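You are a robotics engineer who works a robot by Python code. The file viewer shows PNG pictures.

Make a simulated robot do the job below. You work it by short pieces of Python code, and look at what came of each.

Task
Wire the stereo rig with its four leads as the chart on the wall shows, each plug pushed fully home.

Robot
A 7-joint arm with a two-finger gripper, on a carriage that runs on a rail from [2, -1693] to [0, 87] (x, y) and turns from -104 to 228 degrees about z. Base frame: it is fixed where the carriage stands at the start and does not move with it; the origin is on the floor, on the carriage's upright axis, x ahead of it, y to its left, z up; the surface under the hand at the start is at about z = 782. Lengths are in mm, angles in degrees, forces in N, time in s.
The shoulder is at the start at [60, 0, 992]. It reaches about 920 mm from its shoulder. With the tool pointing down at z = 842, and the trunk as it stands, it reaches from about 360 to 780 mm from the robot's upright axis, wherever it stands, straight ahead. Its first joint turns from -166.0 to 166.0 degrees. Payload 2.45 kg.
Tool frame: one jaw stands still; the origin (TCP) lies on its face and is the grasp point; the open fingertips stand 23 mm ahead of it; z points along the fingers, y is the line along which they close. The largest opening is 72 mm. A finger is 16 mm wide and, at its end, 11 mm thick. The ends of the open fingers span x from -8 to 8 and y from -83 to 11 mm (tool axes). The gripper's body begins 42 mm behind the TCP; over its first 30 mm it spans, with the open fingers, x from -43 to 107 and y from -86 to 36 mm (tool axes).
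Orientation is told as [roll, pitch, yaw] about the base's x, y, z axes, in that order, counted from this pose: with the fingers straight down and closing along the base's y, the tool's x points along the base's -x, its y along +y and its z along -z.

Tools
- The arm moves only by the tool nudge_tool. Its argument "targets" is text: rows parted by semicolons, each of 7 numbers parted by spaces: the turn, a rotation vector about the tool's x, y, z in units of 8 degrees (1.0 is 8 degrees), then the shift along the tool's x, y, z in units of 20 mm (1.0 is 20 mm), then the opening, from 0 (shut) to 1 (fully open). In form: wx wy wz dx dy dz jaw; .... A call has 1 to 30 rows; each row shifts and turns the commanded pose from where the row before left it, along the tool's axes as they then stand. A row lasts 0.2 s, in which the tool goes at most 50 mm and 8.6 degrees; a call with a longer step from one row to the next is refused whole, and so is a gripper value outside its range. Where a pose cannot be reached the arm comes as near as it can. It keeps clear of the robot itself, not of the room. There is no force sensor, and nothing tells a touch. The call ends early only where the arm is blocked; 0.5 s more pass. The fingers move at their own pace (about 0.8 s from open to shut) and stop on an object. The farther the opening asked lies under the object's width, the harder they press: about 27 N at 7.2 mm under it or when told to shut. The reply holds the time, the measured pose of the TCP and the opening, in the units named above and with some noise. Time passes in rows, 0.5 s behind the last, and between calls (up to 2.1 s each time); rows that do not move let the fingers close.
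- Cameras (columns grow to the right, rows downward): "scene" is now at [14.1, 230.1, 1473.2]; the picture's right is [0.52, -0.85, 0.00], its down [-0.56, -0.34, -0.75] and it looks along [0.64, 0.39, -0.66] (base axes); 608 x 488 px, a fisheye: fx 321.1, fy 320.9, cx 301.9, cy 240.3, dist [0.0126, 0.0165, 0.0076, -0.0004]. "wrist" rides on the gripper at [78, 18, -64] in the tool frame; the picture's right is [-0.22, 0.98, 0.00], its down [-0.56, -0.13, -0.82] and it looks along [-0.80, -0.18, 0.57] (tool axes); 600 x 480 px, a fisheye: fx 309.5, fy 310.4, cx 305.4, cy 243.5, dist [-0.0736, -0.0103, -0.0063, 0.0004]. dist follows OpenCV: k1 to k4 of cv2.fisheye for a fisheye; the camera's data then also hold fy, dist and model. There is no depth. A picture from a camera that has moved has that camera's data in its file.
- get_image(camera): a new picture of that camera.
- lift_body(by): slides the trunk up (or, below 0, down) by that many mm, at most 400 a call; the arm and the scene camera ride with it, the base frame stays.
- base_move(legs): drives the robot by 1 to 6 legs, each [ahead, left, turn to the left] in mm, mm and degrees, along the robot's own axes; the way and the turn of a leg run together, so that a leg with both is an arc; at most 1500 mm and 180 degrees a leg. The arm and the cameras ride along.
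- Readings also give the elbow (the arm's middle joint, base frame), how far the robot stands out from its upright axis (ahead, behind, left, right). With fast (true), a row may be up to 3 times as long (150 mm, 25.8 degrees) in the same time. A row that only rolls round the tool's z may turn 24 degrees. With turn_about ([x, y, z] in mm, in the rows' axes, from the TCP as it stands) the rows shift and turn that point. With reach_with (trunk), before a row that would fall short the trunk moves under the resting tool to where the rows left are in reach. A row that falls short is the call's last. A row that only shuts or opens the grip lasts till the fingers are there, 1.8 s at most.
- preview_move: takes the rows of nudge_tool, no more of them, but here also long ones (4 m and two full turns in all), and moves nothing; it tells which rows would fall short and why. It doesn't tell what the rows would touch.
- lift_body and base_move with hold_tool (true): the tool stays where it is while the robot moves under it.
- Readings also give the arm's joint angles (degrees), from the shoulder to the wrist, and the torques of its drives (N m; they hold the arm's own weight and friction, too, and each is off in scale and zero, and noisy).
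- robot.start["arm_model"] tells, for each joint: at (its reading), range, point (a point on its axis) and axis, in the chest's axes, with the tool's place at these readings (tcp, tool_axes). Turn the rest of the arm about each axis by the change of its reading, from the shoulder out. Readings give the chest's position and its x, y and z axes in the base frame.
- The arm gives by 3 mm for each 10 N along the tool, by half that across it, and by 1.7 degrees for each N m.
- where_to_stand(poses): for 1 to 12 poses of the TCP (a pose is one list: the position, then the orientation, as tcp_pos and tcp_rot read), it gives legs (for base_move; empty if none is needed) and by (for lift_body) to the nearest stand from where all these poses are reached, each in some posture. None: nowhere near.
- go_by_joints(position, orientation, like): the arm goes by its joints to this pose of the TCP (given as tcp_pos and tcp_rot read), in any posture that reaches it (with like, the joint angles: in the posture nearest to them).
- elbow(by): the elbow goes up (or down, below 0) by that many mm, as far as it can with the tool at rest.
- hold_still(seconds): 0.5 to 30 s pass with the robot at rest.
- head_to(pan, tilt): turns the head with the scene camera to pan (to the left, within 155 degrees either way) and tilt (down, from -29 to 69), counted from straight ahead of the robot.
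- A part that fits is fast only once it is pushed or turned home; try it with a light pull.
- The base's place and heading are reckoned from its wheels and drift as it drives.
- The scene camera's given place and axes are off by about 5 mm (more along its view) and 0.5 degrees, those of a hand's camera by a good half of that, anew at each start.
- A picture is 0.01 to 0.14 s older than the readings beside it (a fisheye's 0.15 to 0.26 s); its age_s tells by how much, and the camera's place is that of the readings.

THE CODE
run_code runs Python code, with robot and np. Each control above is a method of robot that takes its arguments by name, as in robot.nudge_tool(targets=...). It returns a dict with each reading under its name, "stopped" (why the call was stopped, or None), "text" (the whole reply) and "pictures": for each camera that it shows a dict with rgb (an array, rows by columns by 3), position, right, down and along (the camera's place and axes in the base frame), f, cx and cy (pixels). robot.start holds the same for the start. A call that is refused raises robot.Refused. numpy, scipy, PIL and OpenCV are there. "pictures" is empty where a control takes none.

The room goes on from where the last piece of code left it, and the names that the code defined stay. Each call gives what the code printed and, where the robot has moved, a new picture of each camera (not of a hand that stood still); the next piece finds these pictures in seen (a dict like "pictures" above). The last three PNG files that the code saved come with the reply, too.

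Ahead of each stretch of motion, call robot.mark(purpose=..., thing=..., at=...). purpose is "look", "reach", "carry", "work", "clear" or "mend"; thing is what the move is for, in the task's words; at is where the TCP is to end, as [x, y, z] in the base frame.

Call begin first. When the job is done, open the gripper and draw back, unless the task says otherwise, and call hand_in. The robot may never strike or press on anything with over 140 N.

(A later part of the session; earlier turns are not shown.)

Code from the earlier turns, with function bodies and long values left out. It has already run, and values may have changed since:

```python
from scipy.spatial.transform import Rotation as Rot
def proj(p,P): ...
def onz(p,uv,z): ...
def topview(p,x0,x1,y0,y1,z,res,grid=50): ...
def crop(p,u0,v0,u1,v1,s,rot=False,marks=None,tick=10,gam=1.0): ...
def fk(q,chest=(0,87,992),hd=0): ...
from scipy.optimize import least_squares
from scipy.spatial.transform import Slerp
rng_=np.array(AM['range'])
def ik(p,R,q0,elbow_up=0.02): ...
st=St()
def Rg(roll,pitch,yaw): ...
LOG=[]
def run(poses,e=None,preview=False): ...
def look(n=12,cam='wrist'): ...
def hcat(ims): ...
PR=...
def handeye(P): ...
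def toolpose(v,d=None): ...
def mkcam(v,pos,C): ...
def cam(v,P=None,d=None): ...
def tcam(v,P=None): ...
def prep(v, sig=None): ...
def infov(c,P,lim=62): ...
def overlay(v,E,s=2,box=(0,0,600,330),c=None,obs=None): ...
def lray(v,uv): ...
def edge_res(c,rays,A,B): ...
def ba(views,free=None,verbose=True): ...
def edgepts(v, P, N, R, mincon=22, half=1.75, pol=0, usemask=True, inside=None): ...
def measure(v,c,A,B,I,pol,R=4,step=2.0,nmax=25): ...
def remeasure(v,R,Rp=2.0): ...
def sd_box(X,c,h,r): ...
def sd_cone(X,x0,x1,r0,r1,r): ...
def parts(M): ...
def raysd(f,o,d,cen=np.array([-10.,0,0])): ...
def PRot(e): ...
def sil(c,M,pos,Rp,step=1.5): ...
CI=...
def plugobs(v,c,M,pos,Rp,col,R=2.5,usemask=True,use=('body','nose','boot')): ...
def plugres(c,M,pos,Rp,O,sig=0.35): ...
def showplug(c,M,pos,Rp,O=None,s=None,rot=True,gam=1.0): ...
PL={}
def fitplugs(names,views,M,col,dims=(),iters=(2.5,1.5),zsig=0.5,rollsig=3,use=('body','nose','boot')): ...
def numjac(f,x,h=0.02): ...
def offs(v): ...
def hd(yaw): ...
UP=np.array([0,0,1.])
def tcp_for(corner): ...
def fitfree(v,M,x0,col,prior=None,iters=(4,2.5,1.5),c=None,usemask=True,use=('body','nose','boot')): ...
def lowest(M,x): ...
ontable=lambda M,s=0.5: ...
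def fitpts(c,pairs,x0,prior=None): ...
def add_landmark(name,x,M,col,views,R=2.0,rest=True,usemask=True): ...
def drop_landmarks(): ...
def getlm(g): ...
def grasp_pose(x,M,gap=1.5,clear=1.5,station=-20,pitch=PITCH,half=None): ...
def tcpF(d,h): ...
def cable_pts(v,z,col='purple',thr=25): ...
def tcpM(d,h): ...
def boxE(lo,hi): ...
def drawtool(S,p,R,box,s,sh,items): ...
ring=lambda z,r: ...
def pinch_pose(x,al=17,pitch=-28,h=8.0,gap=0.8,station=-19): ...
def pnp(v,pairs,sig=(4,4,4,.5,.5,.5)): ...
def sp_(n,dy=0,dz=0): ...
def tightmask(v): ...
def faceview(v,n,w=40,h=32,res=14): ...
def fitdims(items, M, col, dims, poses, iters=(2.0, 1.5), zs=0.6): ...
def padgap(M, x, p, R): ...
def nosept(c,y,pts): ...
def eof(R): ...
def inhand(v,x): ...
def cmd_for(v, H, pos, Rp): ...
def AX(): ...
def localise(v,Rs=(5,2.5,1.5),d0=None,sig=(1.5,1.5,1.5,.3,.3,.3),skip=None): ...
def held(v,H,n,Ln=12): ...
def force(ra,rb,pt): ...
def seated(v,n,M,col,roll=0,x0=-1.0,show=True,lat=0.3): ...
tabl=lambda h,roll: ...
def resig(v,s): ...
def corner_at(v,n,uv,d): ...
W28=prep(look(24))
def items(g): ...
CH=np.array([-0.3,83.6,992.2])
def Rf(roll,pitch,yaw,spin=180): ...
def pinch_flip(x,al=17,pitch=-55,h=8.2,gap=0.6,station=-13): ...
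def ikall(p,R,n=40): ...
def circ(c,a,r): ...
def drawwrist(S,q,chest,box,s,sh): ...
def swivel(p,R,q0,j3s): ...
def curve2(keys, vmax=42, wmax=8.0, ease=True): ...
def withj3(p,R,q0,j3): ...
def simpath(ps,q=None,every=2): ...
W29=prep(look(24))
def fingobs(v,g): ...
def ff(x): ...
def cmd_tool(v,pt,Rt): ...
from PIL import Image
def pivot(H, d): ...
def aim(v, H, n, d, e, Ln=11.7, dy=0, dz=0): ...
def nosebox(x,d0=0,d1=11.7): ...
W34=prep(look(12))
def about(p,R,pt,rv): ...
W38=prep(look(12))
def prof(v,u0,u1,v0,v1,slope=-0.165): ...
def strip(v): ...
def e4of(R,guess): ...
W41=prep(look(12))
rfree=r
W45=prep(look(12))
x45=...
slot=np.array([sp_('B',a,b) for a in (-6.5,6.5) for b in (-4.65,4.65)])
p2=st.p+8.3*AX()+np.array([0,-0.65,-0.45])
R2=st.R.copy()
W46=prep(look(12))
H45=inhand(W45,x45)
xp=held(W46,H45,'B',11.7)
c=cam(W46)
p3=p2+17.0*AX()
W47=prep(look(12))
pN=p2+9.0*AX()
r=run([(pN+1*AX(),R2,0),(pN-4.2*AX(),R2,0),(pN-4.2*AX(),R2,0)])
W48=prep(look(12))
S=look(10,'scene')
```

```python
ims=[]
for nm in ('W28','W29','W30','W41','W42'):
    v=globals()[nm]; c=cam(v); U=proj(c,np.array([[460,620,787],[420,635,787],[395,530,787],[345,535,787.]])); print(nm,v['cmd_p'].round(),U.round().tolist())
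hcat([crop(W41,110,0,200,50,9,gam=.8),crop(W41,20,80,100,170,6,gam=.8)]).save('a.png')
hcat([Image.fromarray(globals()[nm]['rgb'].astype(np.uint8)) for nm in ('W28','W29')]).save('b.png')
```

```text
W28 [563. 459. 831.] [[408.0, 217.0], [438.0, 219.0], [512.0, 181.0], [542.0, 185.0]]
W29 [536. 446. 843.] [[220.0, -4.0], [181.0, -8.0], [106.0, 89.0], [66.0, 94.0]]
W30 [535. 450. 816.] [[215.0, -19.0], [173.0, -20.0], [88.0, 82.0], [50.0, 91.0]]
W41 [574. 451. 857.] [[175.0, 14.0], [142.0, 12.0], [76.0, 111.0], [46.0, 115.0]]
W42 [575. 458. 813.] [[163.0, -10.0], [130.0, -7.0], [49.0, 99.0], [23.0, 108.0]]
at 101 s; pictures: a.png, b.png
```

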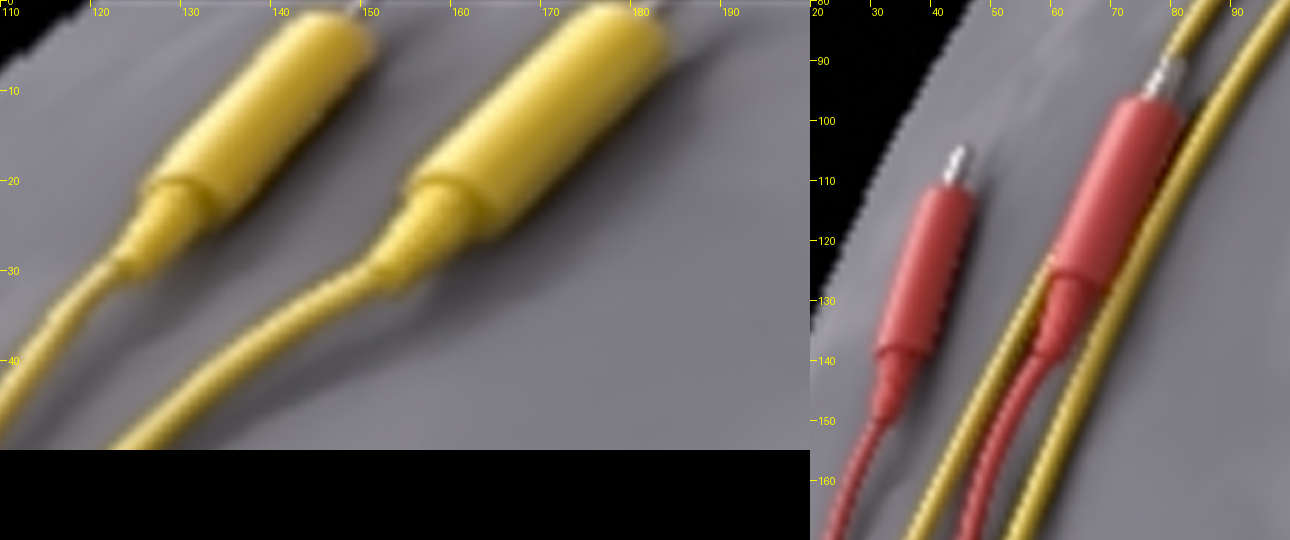

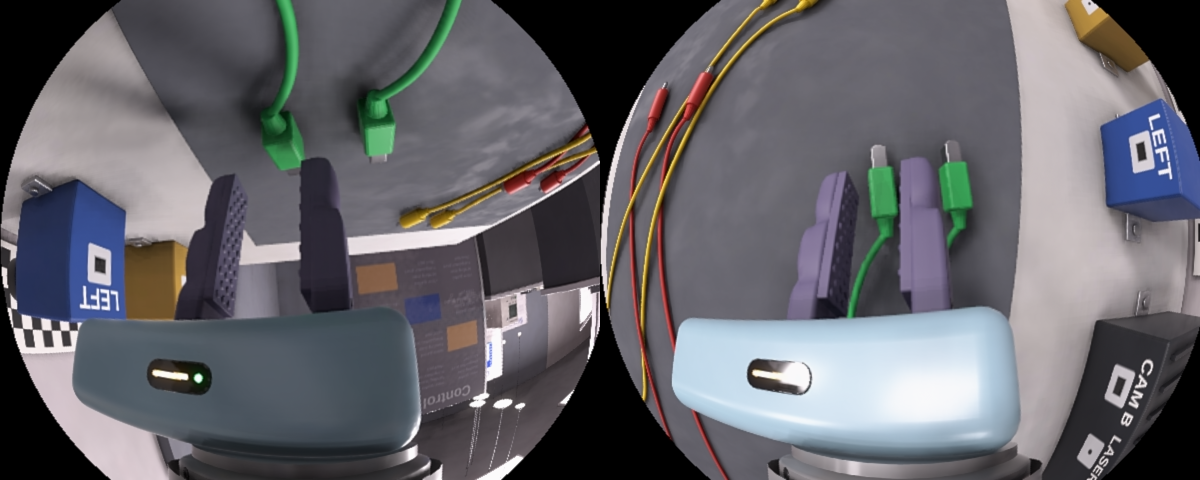

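```python
print(CI)
c=cam(W41)
def initp(c,front,rear,z=787):
    a,b=onz(c,[front,rear],z); d=a-b; print('len',np.linalg.norm(d).round(1)); return np.r_[a,np.degrees(np.arctan2(d[1],d[0])),0,0]
PL['Y1']=initp(c,(179.5,5),(160,22.5)); PL['Y2']=initp(c,(146.8,5.5),(130.5,22.5))
PL['R1']=initp(c,(76.5,100),(64.5,127)); PL['R2']=initp(c,(43,114),(35,139))
print({k:PL[k] for k in ('Y1','Y2','R1','R2')})
```

```text
{'purple': <function <lambda> at 0x7fd0e9a08cc0>, 'green': <function <lambda> at 0x7fd0e9a08ae0>, 'yellow': <function <lambda> at 0x7fd0e9a08b80>, 'red': <function <lambda> at 0x7fd0e9a09120>}
len 24.6
len 24.5
len 24.0
len 24.6
{'Y1': array([459.51, 633.94, 787.  ,  65.43,   0.  ,   0.  ]), 'Y2': array([419.79, 646.1 , 787.  ,  72.8 ,   0.  ,   0.  ]), 'R1': array([390.16, 541.08, 787.  ,  80.63,   0.  ,   0.  ]), 'R2': array([338.  , 537.8 , 787.  ,  91.62,   0.  ,   0.  ])}
at 101 s; pictures: none, as the robot has not moved
```

```python
MY=dict(kind='round',L=25.5,a=5.5,b=5.5,r=1.0,Ln=12,na=1.75,Ls=10,r0=3.6,r1=2.4)
MR=dict(kind='round',L=25.5,a=6,b=6,r=1.0,Ln=10,na=2.75,Ls=10,r0=3.6,r1=2.4)
fitplugs(['Y1','Y2'],[W41,W28],MY,'yellow',dims=('L','a','b','r0','r1'),use=('body','boot')).save('a.png')
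fitplugs(['R1','R2'],[W41,W29,W28],MR,'red',dims=('L','a','b','r0','r1'),use=('body','boot')).save('b.png')
```

```text
Y1 [459.25 634.3  787.57  67.23  -1.11   0.  ] sd [0.44 0.69 0.44 1.47 0.96 3.  ]
Y2 [418.88 647.64 787.16  74.03  -0.49  -0.  ] sd [0.6  0.78 0.46 1.79 1.08 3.  ]
{'L': (25.12, np.float64(0.55)), 'a': (6.49, np.float64(0.14)), 'b': (6.43, np.float64(0.18)), 'r0': (4.27, np.float64(0.48)), 'r1': (2.89, np.float64(0.26))}
cost 12.9 182 view shifts [0.03 0.01]
R1 [390.12 542.45 787.18  81.82   1.2   -0.  ] sd [0.45 0.37 0.42 1.02 0.85 3.  ]
R2 [336.8  539.46 786.91  91.95  -1.38  -0.  ] sd [0.64 0.48 0.44 1.49 1.03 3.  ]
{'L': (26.42, np.float64(0.38)), 'a': (6.29, np.float64(0.12)), 'b': (6.43, np.float64(0.17)), 'r0': (4.35, np.float64(0.33)), 'r1': (2.5, np.float64(0.19))}
cost 32.7 261 view shifts [-0.03  0.06 -0.02  0.06]
at 101 s; pictures: a.png, b.png
```

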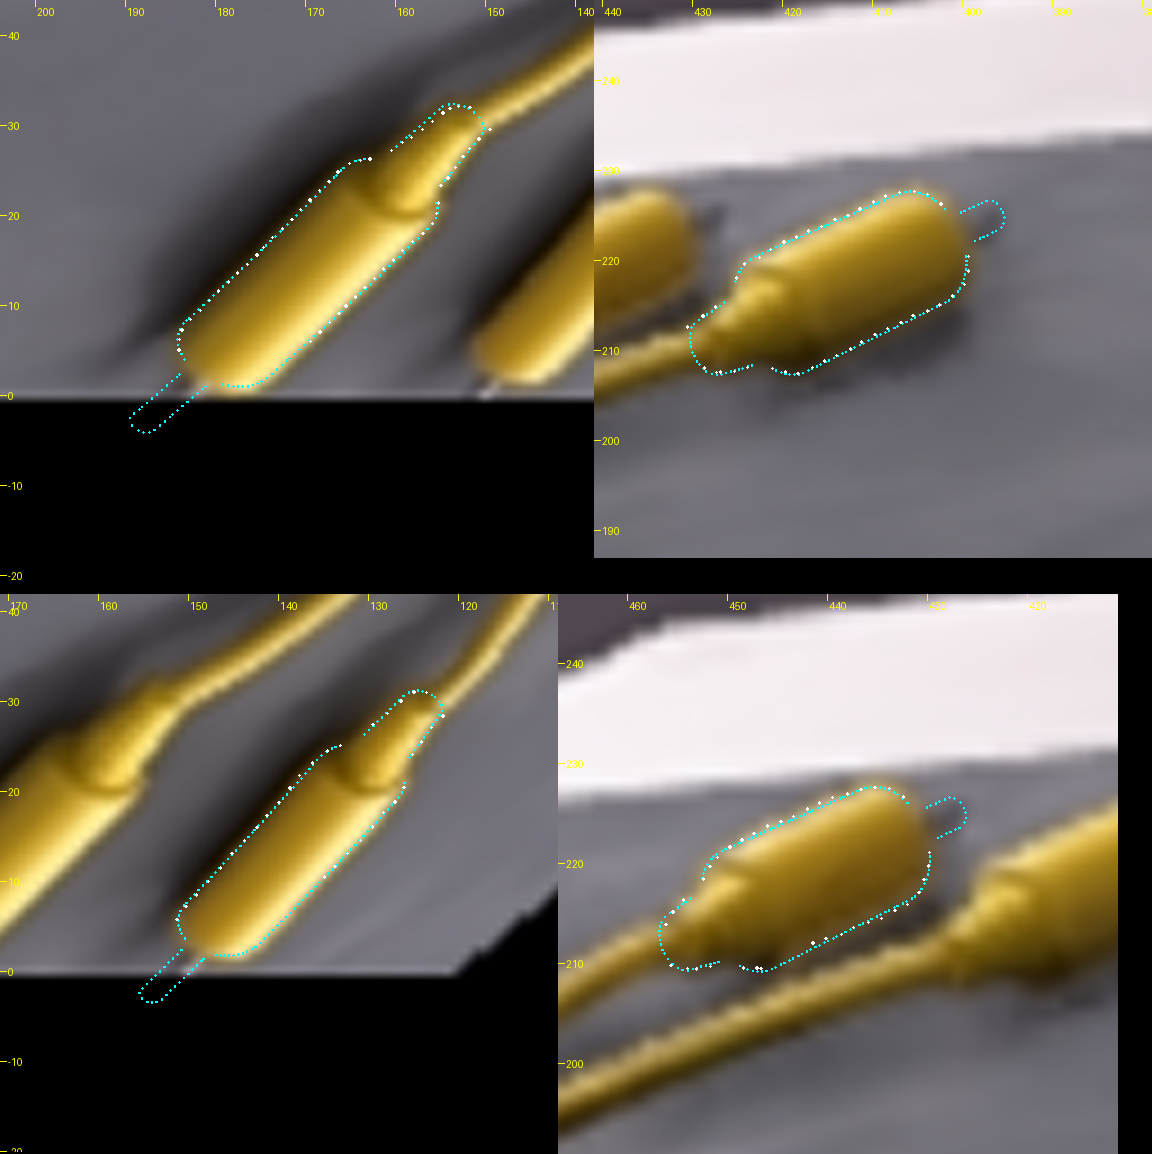

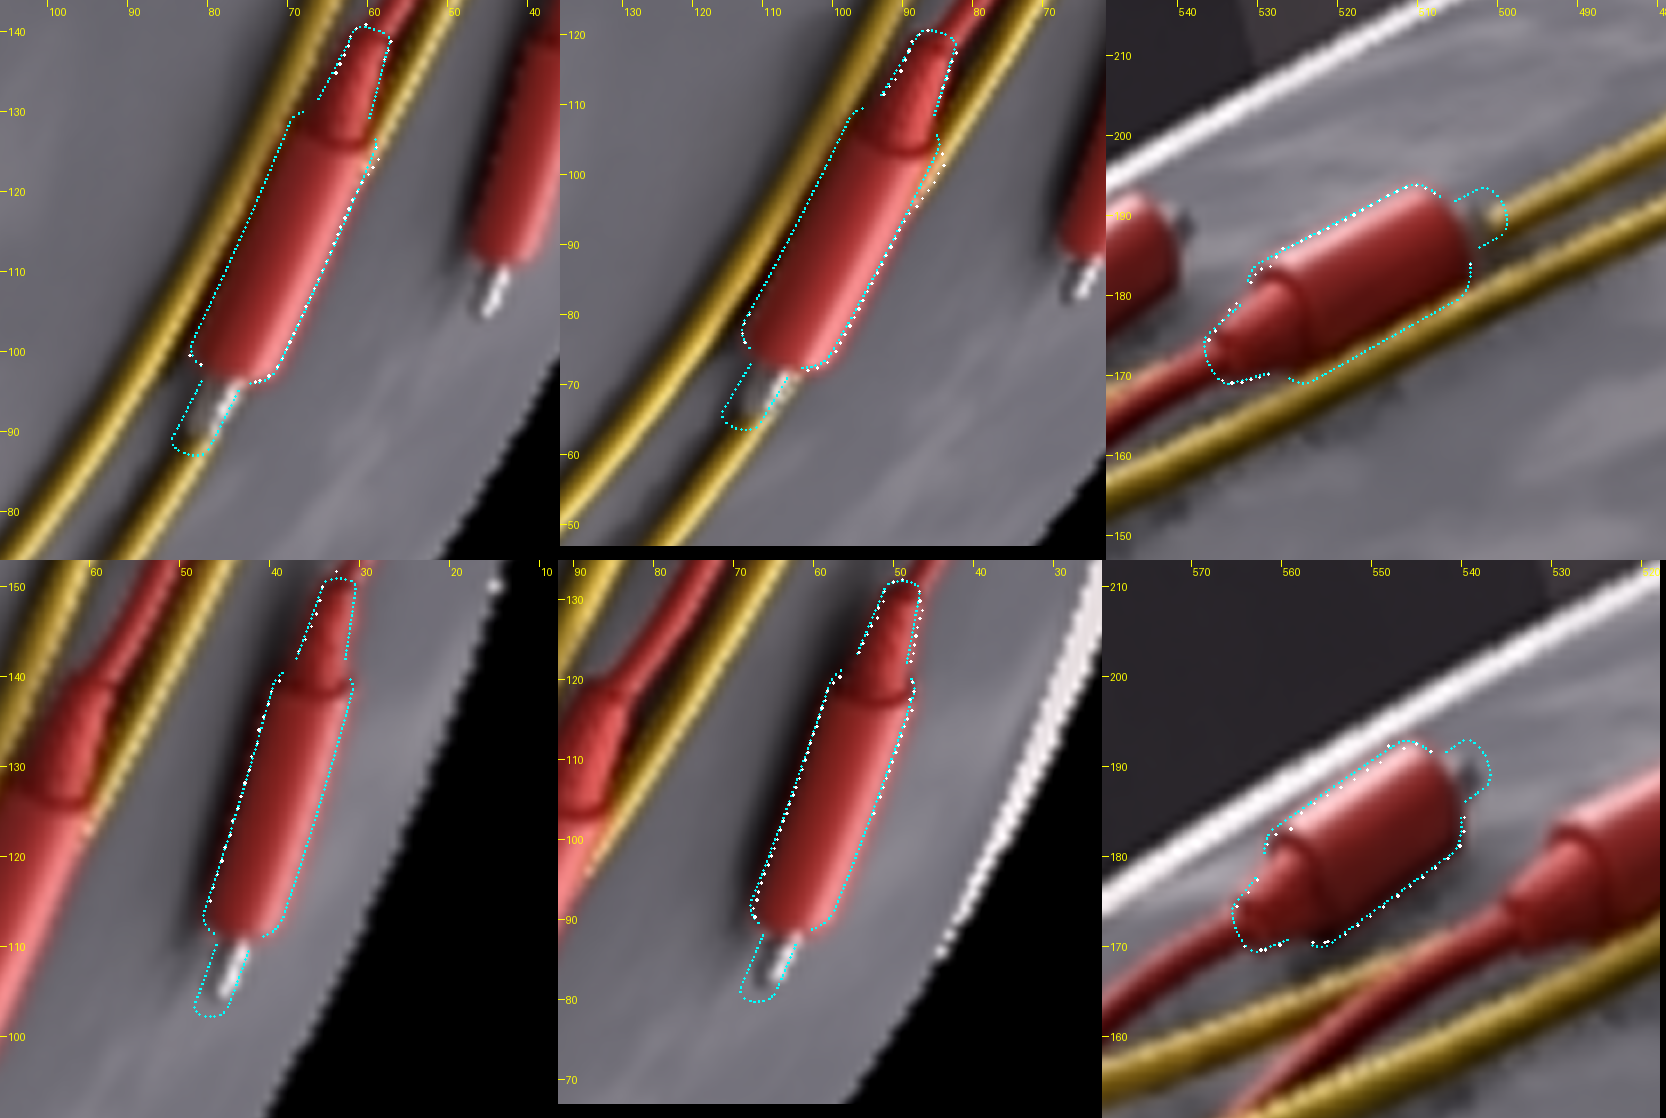

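```python
MY.update(a=6.45,b=6.45,L=26,r0=4.25,r1=2.8); MR.update(a=6.4,b=6.4,L=26,Ln=9)
HP=np.array([[x,y,z] for x in (-20,20) for y in (-75,28) for z in (-42,-72)]+[[-43,y,z] for y in (-25,10) for z in (-42,-72)]+[[85+a,20+b,-70+c_] for a in (-20,20) for b in (-18,18) for c_ in (-20,20)]+[[x,y,23] for x in (-8,8) for y in (-32,11)],float)
def clear(ps):
    X=np.array([p+HP@R.T for p,R,j in ps]); low=X[...,2]<875
    print('min z',X[...,2].min(1).round(0)); print('max x below 875',np.where(low,X[...,0],0).max(1).round(0))
def curveR(keys,vmax=42,wmax=8.0,ease=True):
    # keys: (pos,R,jaw), start included; smooth in position and in rotation vector
    from scipy.interpolate import PchipInterpolator
    from scipy.spatial.transform import RotationSpline
    ang=lambda A,B: np.degrees(np.linalg.norm(Rot.from_matrix(A.T@B).as_rotvec()))
    L=[0]
    for a,b in zip(keys[:-1],keys[1:]): L.append(L[-1]+max(np.linalg.norm(b[0]-a[0])/vmax,ang(a[1],b[1])/wmax,1e-3))
    Q=np.array([Rot.from_matrix(k[1]).as_quat() for k in keys])
    for i in range(1,len(Q)):
        if Q[i]@Q[i-1]<0: Q[i]*=-1
    f=PchipInterpolator(L,np.c_[[k[0] for k in keys],Q,[k[2] for k in keys]],axis=0); s=np.linspace(0,L[-1],300); K=f(s); Rs=Rot.from_quat(K[:,3:7]).as_matrix()
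    ds=np.maximum(np.linalg.norm(np.diff(K[:,:3],axis=0),axis=1)/vmax,np.array([ang(a,b) for a,b in zip(Rs[:-1],Rs[1:])])/wmax)+1e-9
    c=np.r_[0,np.cumsum(ds)]; n=max(2,int(np.ceil(c[-1]+(1.0 if ease else 0)))); w=np.ones(n)
    if ease and n>=3: w[0]=.55; w[-1]=.45
    K=f(np.interp(np.cumsum(w)/w.sum()*c[-1],c,s))
    return [(k[:3],Rot.from_quat(k[3:7]).as_matrix(),float(np.clip(k[7],0,1))) for k in K]
def sl(A,B,t): return Slerp([0,1],Rot.from_matrix([A,B]))(t).as_matrix()
pgY,eY=grasp_pose(PL['Y1'],MY,gap=1.0,clear=1.3,station=-21,pitch=-18); RY=Rg(*eY); print(pgY,eY)
rel=[(pN+4*AX(),R2,0),(pN,R2,0),(pN,R2,0.26),(pN+R2[:,1]*1.0,R2,0.26),(pN+R2[:,1]*1.0-R2[:,2]*10,R2,0.26)]
pw=pN+R2[:,1]*1.0-R2[:,2]*22+UP*2; rel.append((pw,R2,0.27))
FY,LY=hd(eY[2]); preY=pgY+42*UP+12*FY
print('turn',np.degrees(np.linalg.norm(Rot.from_matrix(R2.T@RY).as_rotvec())))
keys=[(pw,R2,.27),(pw+[-25,-5,35],sl(R2,RY,.08),.28),(np.array([560,420,915.]),sl(R2,RY,.45),.3),(preY+[15,-35,35],sl(R2,RY,.85),.32),(preY,RY,.32)]
ps2=curveR(keys); print(len(ps2)); clear(ps2); q=simpath(ps2,every=2)
```

```text
[444.44 618.29 806.32] [0, -18, 67.22580081972073]
turn 96.2444457787359
14
min z [815. 838. 853. 866. 877. 884. 888. 884. 879. 871. 862. 852. 833. 824.]
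max x below 875 [663. 638. 621. 576.   0.   0.   0.   0.   0. 488. 508. 497. 488. 484.]
0 [637. 317. 845.] [  1.  60.  24. 114. 136.  81.  49.] 0.0 elbow [ 430.   90. 1162.] a6z -0.61
2 [602. 331. 887.] [  0.  50.  29. 122. 157.  68.  57.] 0.0 elbow [ 391.  100. 1229.] a6z -0.68
4 [578. 383. 910.] [-42.  40. -14. 120. 164.  46. 106.] 0.02 elbow [ 281.  267. 1281.] a6z -0.24
6 [546. 443. 914.] [-57.  39. -24. 113. 164.  21. 137.] 0.0 elbow [ 229.  312. 1285.] a6z -0.09
8 [507. 513. 905.] [-59.  40. -17. 104. 164.  -1. 160.] 0.0 elbow [ 220.  325. 1279.] a6z -0.09
10 [471. 580. 889.] [-49.  44.   2.  94. 164. -16. 172.] 23.43 elbow [ 261.  317. 1260.] a6z -0.23
12 [452. 623. 858.] [-36.  52.  21.  89. 164. -20. 172.] 68.75 elbow [ 326.  297. 1215.] a6z -0.45
13 [449. 629. 848.] [-34.  54.  25.  88. 164. -21. 172.] 76.71 elbow [ 340.  294. 1201.] a6z -0.49
at 101 s; pictures: none, as the robot has not moved
```

```python
print(rng_)
for _,_,r_ in LOG[:30:2]: print(r_['time_s'],r_['joint angles'])
qc=np.array(st.last['joint angles'])
RL=Rg(0,-18,0); pL=sp_('L')+np.array([-18,6.5,19])
RLAS=Rg(50,-25,0); pLAS=sp_('LAS')-RLAS@np.array([-8,-6.5,22])
def sols(p,R,n=40):
    out=[]; rs=np.random.RandomState(0)
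    for j5 in (-150,-90,-30,30,90,150):
        for j6 in (-40,40):
            for j7 in (-120,0,120):
                q0=np.array([np.degrees(np.arctan2(p[1]-85,p[0]))-10,55,10,85,j5,j6,j7]); q,er=ik(p,R,q0)
                if er<0.1 and not any(np.abs(q-o).max()<25 for o in out): out.append(q)
    return out
for nm,p,R in (('Y1',preY,RY),('L',pL,RL),('LAS',pLAS,RLAS)):
    print(nm)
    for q in sols(p,R): print('  ',q.round(0),fk(q,CH)[2][3].round(0))
```

```text
[[-164.  164.]
 [ -84.  118.]
 [-147.  147.]
 [   2.  147.]
 [-164.  164.]
 [-164.  164.]
 [-172.  172.]]
3.1 [-41.2, 11.8, -19.3, 122.3, -25.1, 46.9, 57.7]
9.3 [-8.4, 49.4, -36.4, 108.4, 3.2, 48.6, 98.9]
12.2 [-8.8, 49.7, -36.3, 109.5, 4.4, 47.7, 99.7]
19.2 [-9.3, 49.4, -38.0, 107.4, 3.6, 51.6, 99.7]
23.0 [-27.2, 56.7, -50.1, 115.4, 6.5, 42.7, 120.4]
29.6 [-50.8, 74.3, -38.4, 83.3, -73.1, 65.7, 35.9]
31.6 [-49.9, 74.8, -38.3, 81.2, -72.7, 66.6, 34.2]
34.1 [-48.6, 75.6, -38.2, 77.9, -72.0, 67.9, 31.6]
35.7 [-49.4, 75.1, -38.6, 80.1, -73.1, 65.7, 34.2]
42.9 [-33.1, 52.1, -50.4, 122.3, 4.2, 35.5, 120.1]
50.1 [-48.9, 73.8, -52.5, 105.0, -79.4, 34.8, 65.6]
52.9 [-45.0, 76.8, -50.4, 96.4, -76.4, 39.8, 57.5]
55.5 [-44.4, 77.2, -50.6, 95.0, -76.7, 39.4, 57.2]
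62.0 [-1.8, 66.6, 54.4, 82.5, -52.0, 50.0, -58.9]
69.5 [-12.6, 55.8, 17.1, 101.0, 76.6, 43.7, -2.6]
Y1
   [-27.  64.  53.  78. -76.  54.  10.] [ 382.  280. 1146.]
   [ -54.   53.   -1.   78. -161.  -37.  168.] [ 264.  364. 1206.]
   [-42.  55.  20.  78. -32.  38.  -9.] [ 312.  329. 1198.]
   [-52.  53.   3.  78.  -5.  36. -27.] [ 272.  358. 1206.]
   [ -22.   71.   65.   78.  124.  -65. -133.] [ 405.  264. 1111.]
   [-62.  54. -16.  78.  20.  40. -46.] [ 231.  389. 1201.]
   [ -34.   58.   35.   78.  150.  -44. -154.] [ 345.  305. 1181.]
L
   [ -29.   52.  -13.   82. -164.  -34. -154.] [ 364.  243. 1211.]
   [ -1.  57.  36.  82. -70.  49.  48.] [ 416.  115. 1189.]
   [-25.  52.  -6.  82. -13.  34.  16.] [ 372.  223. 1214.]
   [-37.  54. -26.  82.  18.  37.  -7.] [ 351.  278. 1201.]
   [  4.  61.  47.  82. 127. -58. -99.] [ 428.   85. 1167.]
   [-50.  64. -53.  82.  47.  52. -32.] [ 326.  349. 1151.]
   [ -10.   53.   20.   82.  151.  -41. -119.] [ 398.  156. 1207.]
LAS
   [ -35.   78.   20.   38. -164.  -18. -143.] [ 383.  327. 1043.]
   [-26.  87.  65.  38. -78.  27.  67.] [ 411.  291. 1001.]
   [ -41.   77.   -1.   38. -122.  -22. -164.] [ 364.  349. 1047.]
   [-29.  81.  43.  38. -43.  20.  56.] [ 400.  306. 1026.]
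   [-34.  78.  23.  38.   2.  18.  31.] [ 385.  324. 1041.]
   [ -49.   79.  -31.   38.  -84.  -34. -170.] [ 338.  378. 1036.]
   [-39.  77.   6.  38.  34.  20.  12.] [ 371.  341. 1047.]
   [-25.  89.  75.  38. 106. -32. -96.] [413. 286. 988.]
   [ -28.   83.   51.   38.  134.  -22. -107.] [ 405.  299. 1018.]
   [-46.  78. -20.  38.  68.  29.  -4.] [ 348.  367. 1043.]
   [ -31.   80.   36.   38.  161.  -18. -122.] [ 395.  312. 1032.]
at 101 s; pictures: none, as the robot has not moved
```

```python
qT,_=ik(preY,RY,np.array([-46,54,12,78,-20,37,-17.]))
pu=pw+[-22,0,32]; Ru=Rf(72,-54,3); qU,_=ik(pu,Ru,qc)
best=None
for bump in (0,-10,-20):
  for ph in (1.0,0.8,1.25):
    keys=[(pw,R2,.27),(pu,Ru,.28)]
    P=[pu,np.array([585,380,900.]),np.array([530,490,915.]),preY+[18,-40,42],preY]
    for t,pk in zip((.25,.5,.75,1),P[1:]):
        q=qU+(qT-qU)*t; q[5]=qU[5]+(qT[5]-qU[5])*t**(0.6)+bump*np.sin(np.pi*t); q[6]=qU[6]+(qT[6]-qU[6])*t**ph
        keys.append((pk,fk(q,CH)[1] if t<1 else RY,.32))
    ps2=curveR(keys); print(bump,ph,len(ps2))
    if bump==-10 and ph==1.0: best=ps2
ps2=best; clear(ps2); q=simpath(ps2,q=qc,every=2); print([eof(R).round().tolist() for _,R,_ in ps2[::2]])
print(run(rel+ps2[:24],preview=True))
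```

```text
0 1.0 37
0 0.8 37
0 1.25 37
-10 1.0 37
-10 0.8 37
-10 1.25 37
-20 1.0 37
-20 0.8 37
-20 1.25 37
min z [813. 834. 843. 850. 855. 860. 863. 865. 868. 871. 875. 880. 883. 886. 888. 890. 891. 889. 888. 886. 883. 880. 876. 872. 868. 864. 860. 857. 853.
 850. 845. 841. 837. 833. 829. 826. 824.]
max x below 875 [666. 655. 643. 637. 632. 628. 613. 609. 605. 563.   0.   0.   0.   0.   0.   0.   0.   0.   0.   0.   0.   0.   0. 486. 482. 479. 477. 476. 477.
 478. 478. 479. 480. 481. 482. 484. 484.]
0 [642. 320. 838.] [  0.  61.  22. 112. 134.  80.  45.] 0.0 elbow [ 433.   96. 1157.] a6z -0.58
2 [620. 322. 868.] [ -1.  54.  19. 117. 132.  74.  41.] 0.0 elbow [ 408.  102. 1203.] a6z -0.51
4 [609. 330. 880.] [ -0.  52.  18. 116. 121.  69.  38.] 0.0 elbow [ 401.   98. 1215.] a6z -0.41
6 [602. 342. 888.] [ -0.  51.  17. 113. 108.  64.  39.] 0.0 elbow [ 397.   96. 1220.] a6z -0.28
8 [596. 357. 893.] [ -1.  50.  16. 108.  94.  60.  41.] 0.0 elbow [ 394.  100. 1224.] a6z -0.14
10 [588. 374. 898.] [ -4.  49.  15. 104.  80.  58.  44.] 0.0 elbow [ 389.  114. 1230.] a6z -0.01
12 [576. 396. 904.] [ -7.  48.  14. 100.  69.  55.  44.] 0.0 elbow [ 381.  134. 1238.] a6z 0.07
14 [564. 420. 909.] [-11.  47.  14.  97.  60.  55.  41.] 0.0 elbow [ 376.  152. 1240.] a6z 0.12
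16 [553. 445. 912.] [-14.  47.  14.  94.  51.  55.  37.] 0.0 elbow [ 372.  170. 1240.] a6z 0.14
18 [540. 471. 914.] [-17.  48.  14.  90.  43.  54.  32.] 0.0 elbow [ 367.  189. 1239.] a6z 0.15
20 [525. 499. 915.] [-21.  48.  15.  88.  36.  53.  26.] 0.0 elbow [ 360.  210. 1238.] a6z 0.15
22 [507. 527. 911.] [-25.  48.  15.  86.  30.  51.  21.] 0.0 elbow [ 351.  231. 1236.] a6z 0.12
24 [490. 552. 905.] [-29.  49.  15.  83.  23.  50.  15.] 0.0 elbow [ 342.  254. 1232.] a6z 0.08
26 [476. 575. 897.] [-33.  50.  14.  81.  16.  49.  10.] 0.0 elbow [ 333.  275. 1227.] a6z 0.02
28 [466. 592. 889.] [-37.  51.  14.  79.   9.  47.   3.] 0.0 elbow [ 324.  293. 1222.] a6z -0.05
30 [459. 606. 879.] [-40.  51.  13.  78.   2.  45.  -3.] 0.0 elbow [ 314.  310. 1216.] a6z -0.13
32 [453. 618. 869.] [-43.  52.  12.  77.  -5.  43.  -9.] 0.0 elbow [ 304.  325. 1211.] a6z -0.22
34 [450. 626. 857.] [-46.  53.  11.  78. -11.  40. -15.] 0.0 elbow [ 294.  339. 1207.] a6z -0.32
36 [449. 629. 848.] [-48.  53.  10.  78. -15.  36. -19.] 0.0 elbow [ 288.  346. 1205.] a6z -0.39
[[-80.0, 48.0, 175.0], [-67.0, 60.0, -166.0], [-57.0, 67.0, -148.0], [-48.0, 69.0, -135.0], [-38.0, 68.0, -123.0], [-28.0, 64.0, -113.0], [-18.0, 60.0, -103.0], [-8.0, 57.0, -92.0], [2.0, 54.0, -80.0], [11.0, 49.0, -68.0], [19.0, 42.0, -54.0], [25.0, 34.0, -39.0], [28.0, 24.0, -22.0], [29.0, 13.0, -4.0], [27.0, 3.0, 13.0], [22.0, -6.0, 30.0], [15.0, -13.0, 44.0], [7.0, -17.0, 58.0], [0.0, -18.0, 67.0]]
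every row is in reach
at 101 s; pictures: scene, wrist
```

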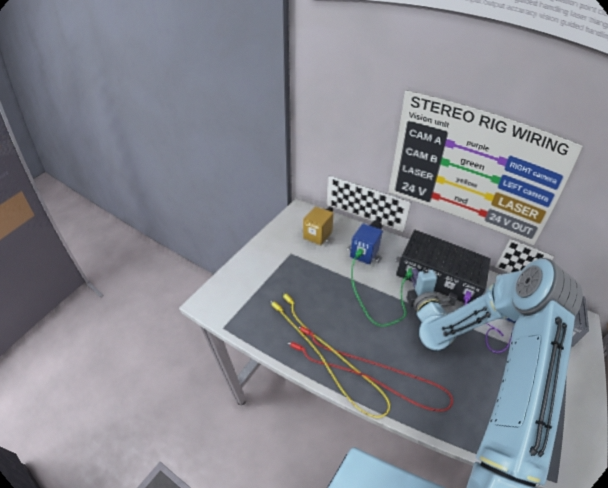

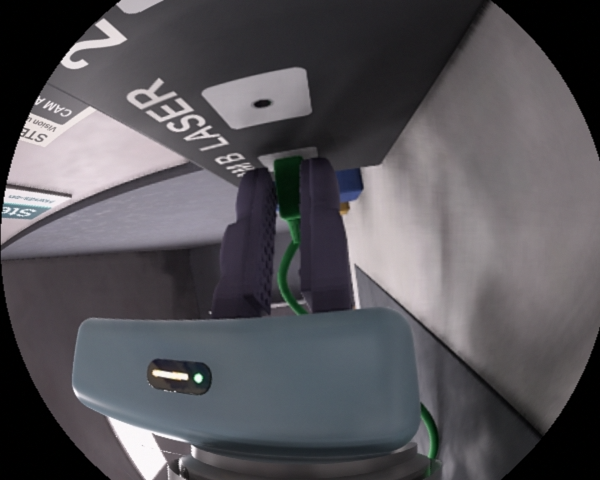

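```python
ps2=curveR([(pw,R2,.27),(pu,Ru,.28)]+[(pk,fk(np.r_[(qU+(qT-qU)*t)[:5],qU[5]+(qT[5]-qU[5])*t**0.6-10*np.sin(np.pi*t),(qU+(qT-qU)*t)[6]],CH)[1] if t<1 else RY,.32) for t,pk in zip((.25,.5,.75,1),P[1:])],wmax=8.4)
n=len(ps2); print(n); k=max(n-29,3)
robot.mark(purpose='clear',thing='green plug in CAM B',at=[float(a) for a in pw])
r=run(rel+ps2[:k])
W49=prep(look(8))
robot.mark(purpose='reach',thing='far yellow plug',at=[float(a) for a in pgY])
r=run(ps2[k:]+[ps2[-1]],e=eY)
W50=prep(look(12)); localise(W50,Rs=(8,5,2.5,1.5))
Image.fromarray(W49['rgb'].astype(np.uint8)).resize((900,720),Image.LANCZOS).save('a.png')
Image.fromarray(W50['rgb'].astype(np.uint8)[::-1,::-1]).resize((1200,960),Image.LANCZOS).save('w.png')
```

```text
35
t 103.7 stopped None tcp [603.3, 339.6, 884.6] [-73.5, 36.1, 157.5] grip 22.0
  cmd [604.52 337.98 885.42] err [-1.22  1.62 -0.82] rot err [-0.19  0.09  0.01]
  q [-0.1, 50.9, 17.4, 114.3, 112.5, 65.8, 38.1] tau [-0.19, -19.68, 2.89, -2.48, 0.03, 0.97, 0.07] elbow [397.8, 95.2, 1218.8] chest [-1.2, 85.0, 992.1]
t 110.1 stopped None tcp [446.3, 629.6, 848.2] [0.2, -17.8, 67.2] grip 22.9
  cmd [449.09 629.35 848.32] err [-2.79  0.25 -0.12] rot err [-0.11  0.25  0.04]
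  q [-47.4, 53.2, 10.8, 78.5, -17.1, 36.8, -18.1] tau [-0.6, -22.95, 1.23, -5.05, 0.06, -0.47, -0.17] elbow [289.9, 346.7, 1199.9] chest [-1.3, 84.9, 992.1]
loc: off [-1.18 -1.56 -0.89] rot [-0.07  0.31 -0.06] mad 0.16 {'m_far': 26, 'm_l': 21, 'pLAS_t': 10, 'pLAS_b': 10, 'pLAS_l': 9, 'pLAS_r': 10, 'pLEFT_t': 2, 'pLEFT_b': 2, 'pLEFT_l': 10, 'fLAS_b': 10, 'fLEFT_b': 7}
at 110 s; pictures: scene, wrist, a.png, w.png
```

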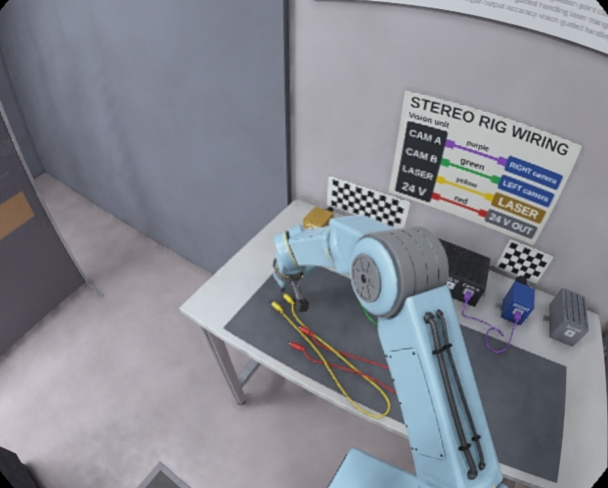

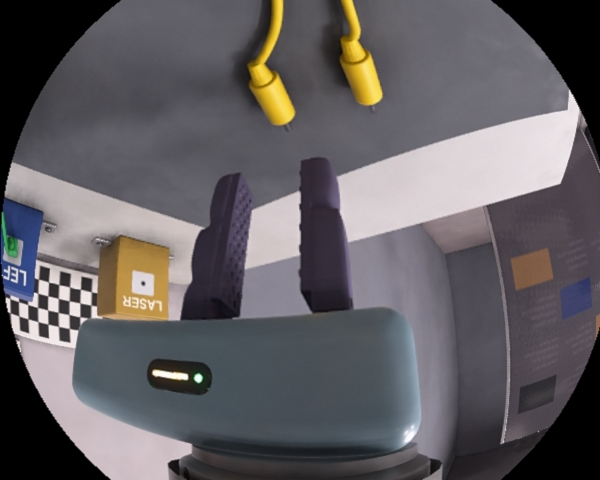

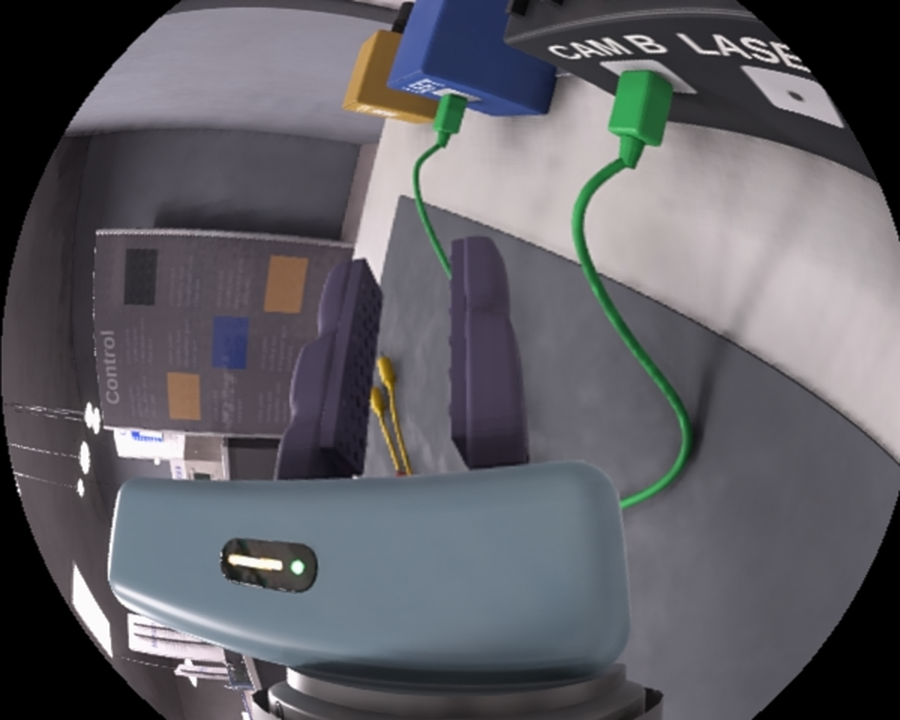

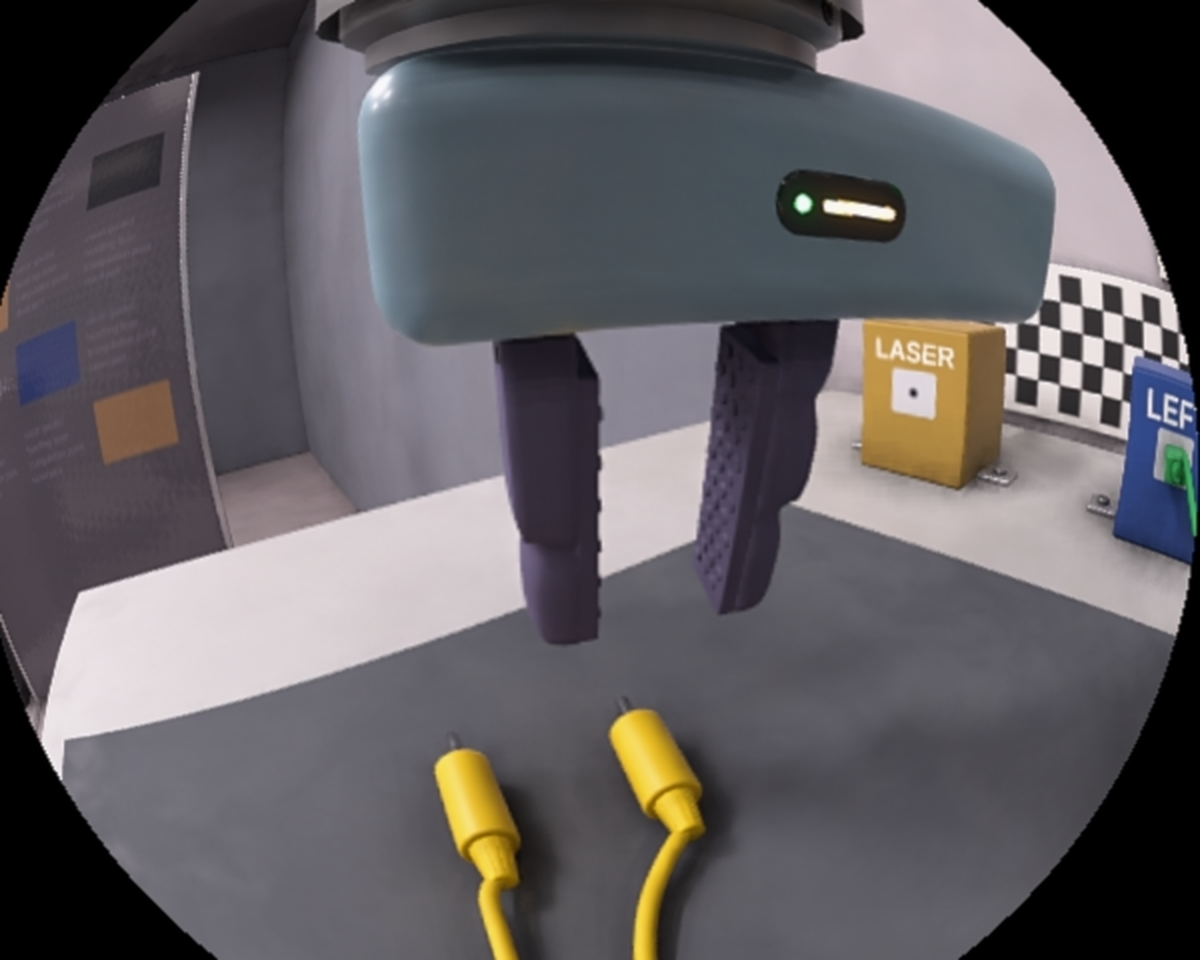

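```python
c=cam(W50)
for n in ('Y1','Y2'):
    PL[n],O=fitfree(W50,MY,PL[n],'yellow',lambda y:np.r_[(y[2]-787.2)/.3,y[4]/1.0,y[5]],iters=(6,4,2.5),use=('body','boot'))
fitplugs(['Y1','Y2'],[W50,W41],MY,'yellow',dims=('L','a','b','r','Ls','r0','r1'),use=('body','boot'),zsig=0.25).save('a.png')
hcat([crop(W50,270,110,305,140,16,rot=True,gam=.8),crop(W50,355,92,390,122,16,rot=True,gam=.8)]).save('b.png')
```

```text
fit [459.26 634.72 787.48  70.56  -0.97   0.  ] sd [0.18 0.28 0.25 0.28 0.64 1.  ] cost 14.1 139
fit [419.12 647.15 787.63  76.92  -1.07  -0.  ] sd [0.09 0.3  0.24 0.19 0.63 1.  ] cost 17.0 145
Y1 [459.83 635.67 786.94  69.66   1.16  -0.  ] sd [0.21 0.49 0.22 0.23 0.58 3.  ]
Y2 [419.44 648.24 787.06  76.64   0.96   0.  ] sd [0.14 0.52 0.25 0.18 0.69 3.  ]
{'L': (27.52, np.float64(0.99)), 'a': (6.58, np.float64(0.05)), 'b': (6.4, np.float64(0.06)), 'r': (1.52, np.float64(0.69)), 'Ls': (10.06, np.float64(0.54)), 'r0': (4.49, np.float64(0.27)), 'r1': (2.91, np.float64(0.15))}
cost 19.5 366 view shifts [-0.09  0.06]
at 110 s; pictures: a.png, b.png
```

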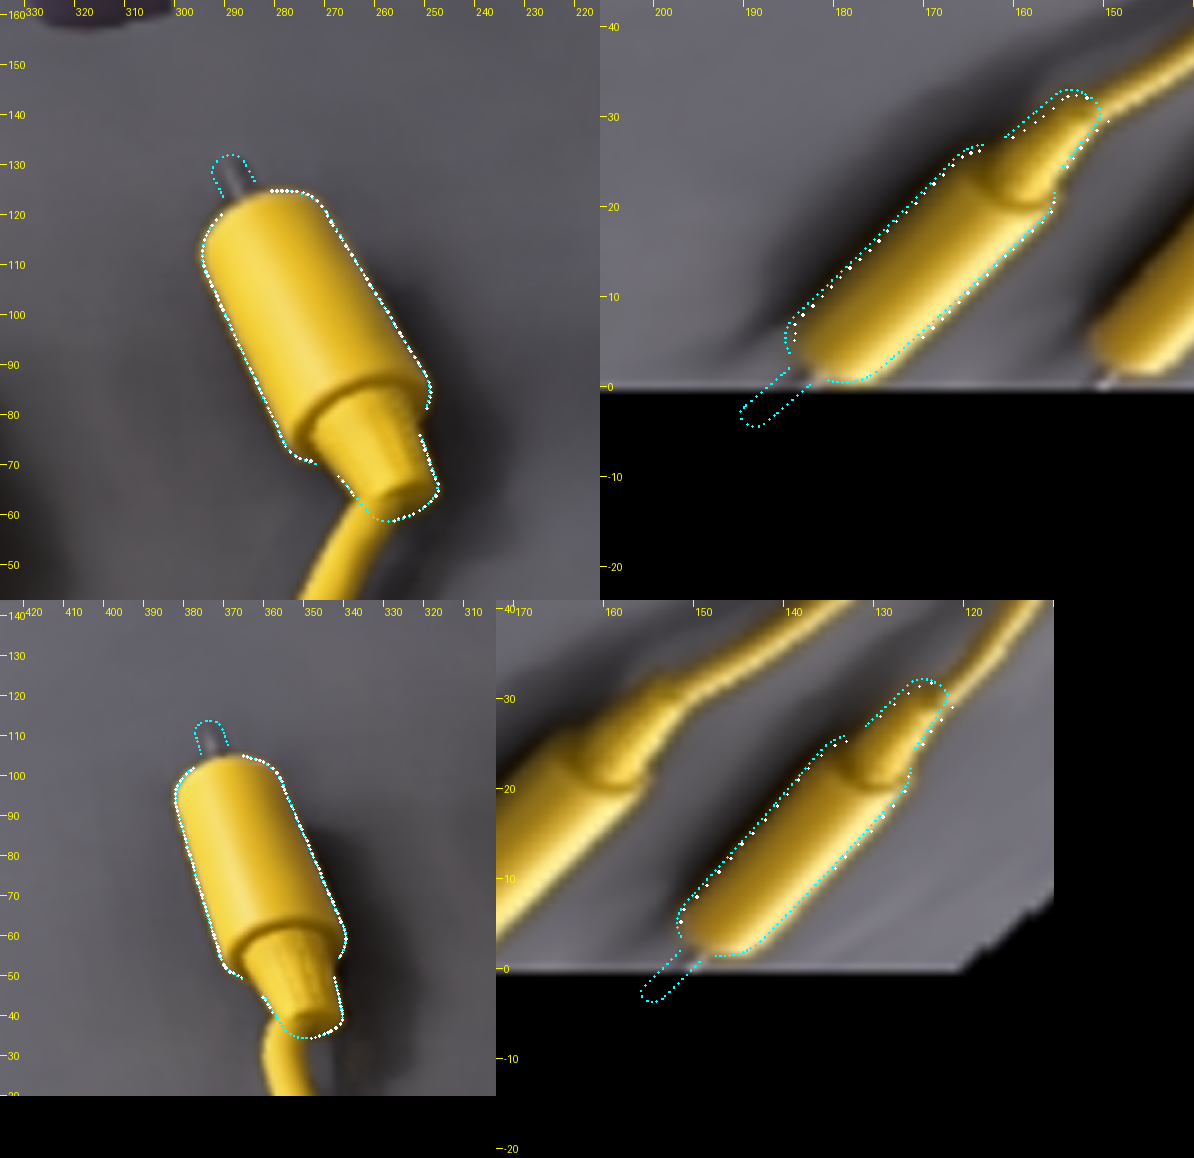

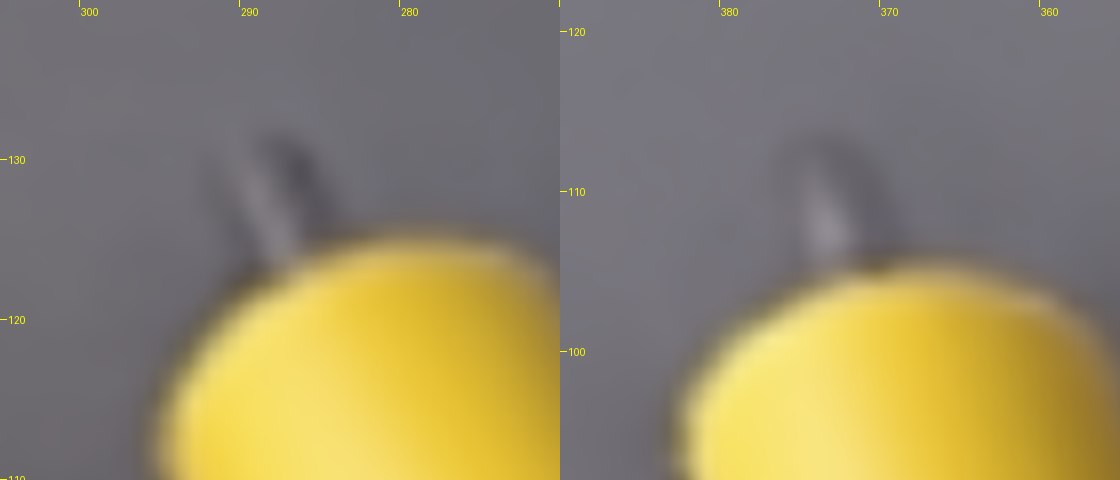

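```python
def fitflat(names,views,M,col,dims,iters=(2.5,1.5),use=('body','boot'),zs=0.1):
    for R in iters:
        C=[cam(v) for v in views]
        O={(n,i):plugobs(v,C[i],M,PL[n][:3],PRot(PL[n][3:]),col,R=R,use=use) for n in names for i,v in enumerate(views)}
        def un(x,j): return np.r_[x[4*j:4*j+4],0,0]
        def f(x):
            m=dict(M); m.update(zip(dims,x[4*len(names):])); m['b']=m['a']; res=[(x[4*len(names):]-np.array([M[d] for d in dims]))/1.5]
            for j,n in enumerate(names):
                p=un(x,j); res.append([(p[2]-PR['zm']-6.5)/zs])
                for i,c in enumerate(C): res.append(plugres(c,m,p[:3],PRot(p[3:]),O[n,i]))
            return np.concatenate(res)
        s=least_squares(f,np.r_[np.concatenate([PL[n][:4] for n in names]),[M[d] for d in dims]],jac=lambda x:numjac(f,x),max_nfev=25)
        for j,n in enumerate(names): PL[n]=un(s.x,j)
        M.update(zip(dims,map(float,s.x[4*len(names):]))); M['b']=M['a']
    print({n:PL[n] for n in names},{d:round(M[d],2) for d in dims},'cost',round(2*s.cost,1),len(s.fun))
    return hcat([showplug(C[i],M,PL[n][:3],PRot(PL[n][3:]),O[n,i]) for n in names for i in range(len(views))])
MY.update(r=1.0,L=26.5)
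fitflat(['Y1','Y2'],[W50],MY,'yellow',('L','a','Ls','r0','r1')).save('a.png')
pgt,eY=grasp_pose(PL['Y1'],MY,gap=0.9,clear=1.3,station=-22,pitch=-18); pgY,RYc=cmd_tool(W50,pgt,Rg(*eY)); print(pgt,pgY,eof(RYc))
```

```text
{'Y1': array([459.6 , 635.09, 787.16,  69.89,   0.  ,   0.  ]), 'Y2': array([419.31, 647.66, 787.18,  76.61,   0.  ,   0.  ])} {'L': 26.57, 'a': 6.51, 'Ls': 10.06, 'r0': 4.53, 'r1': 2.94} cost 11.8 274
[445.25 617.45 806.32] [446.66 619.05 807.18] [ -0.27 -18.18  69.94]
at 110 s; pictures: a.png
```

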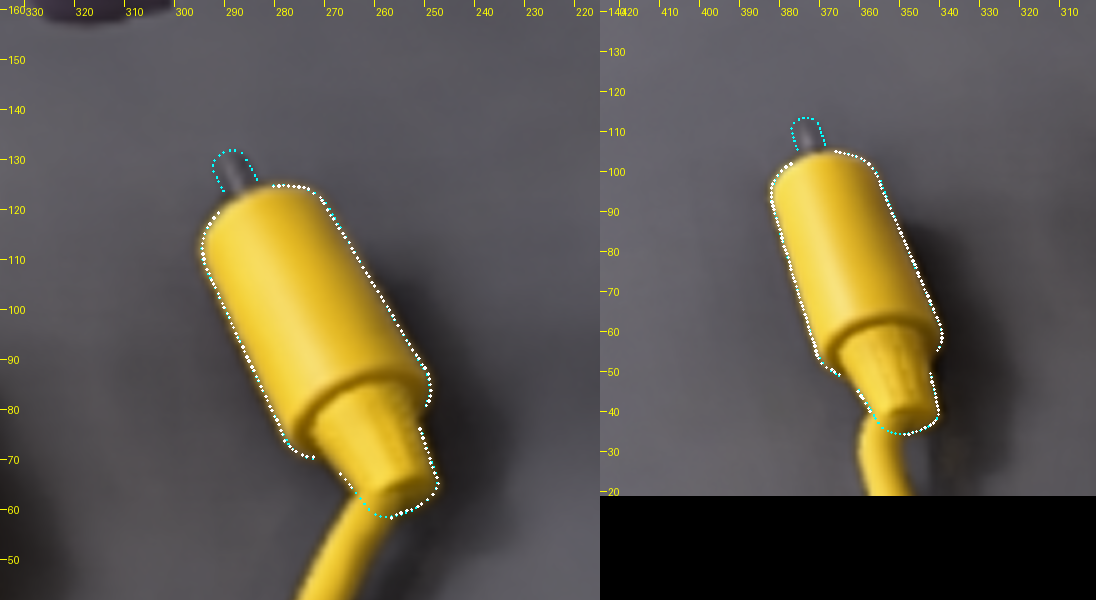

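```python
FY,LY=hd(PL['Y1'][3])
ps=curveR([(st.p,st.R,.32),(pgY+14*UP+1.5*LY+1.5*FY,RYc,.31),(pgY+0.3*UP,RYc,.30)],vmax=16); r=run(ps+[ps[-1]],e=eof(RYc))
W51=prep(look(12)); localise(W51,d0=W50,Rs=(4,2.5,1.5))
c=cam(W51)
x51,O=fitfree(W51,MY,PL['Y1'],'yellow',lambda y:np.r_[(y[:2]-PL['Y1'][:2])/1.0,(y[2]-787.2)/.15,y[4]/.3,y[5]],iters=(3,2,1.5),use=('body','boot'))
p_,R_=toolpose(W51); print('gap',padgap(MY,x51,p_,R_),inhand(W51,x51),'corner',(p_+R_@[8,0,23])[2]-PR['zm'],'station',(p_+R_@[8,0,23]-x51[:3])@FY)
hcat([crop(W51,230,130,350,260,5,rot=True,gam=.8),showplug(c,MY,x51[:3],PRot(x51[3:]),O,gam=.8)]).save('a.png')
```

```text
t 111.1 stopped None tcp [444.9, 619.2, 806.7] [-0.3, -18.3, 69.8] grip 22.1
  cmd [446.66 619.05 807.48] err [-1.76  0.15 -0.78] rot err [ 0.11 -0.06 -0.24]
  q [-46.2, 55.9, 11.5, 81.7, -16.8, 29.9, -18.5] tau [-0.6, -23.35, 1.26, -4.69, 0.04, -0.5, -0.21] elbow [301.4, 346.8, 1189.2] chest [-1.1, 85.0, 992.1]
loc: off [-0.2   1.27  1.49] rot [ 0.04 -0.08 -0.67] mad 0.21 {'m_far': 24, 'm_l': 22, 'pLAS_b': 10, 'pLAS_l': 4, 'pLAS_r': 6, 'fLAS_b': 10, 'fLEFT_b': 7}
fit [460.02 637.04 787.17  69.93   0.17   0.  ] sd [0.18 0.24 0.13 0.28 0.25 1.  ] cost 11.0 94
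gap -0.2333048609371957 (array([-12.57,  -6.65,  27.14]), array([[-0.95,  0.01, -0.32],
       [ 0.01,  1.  , -0.01],
       [ 0.32, -0.01, -0.95]])) corner 3.9530701543989153 station -20.764388674241065
at 111 s; pictures: scene, wrist, a.png
```

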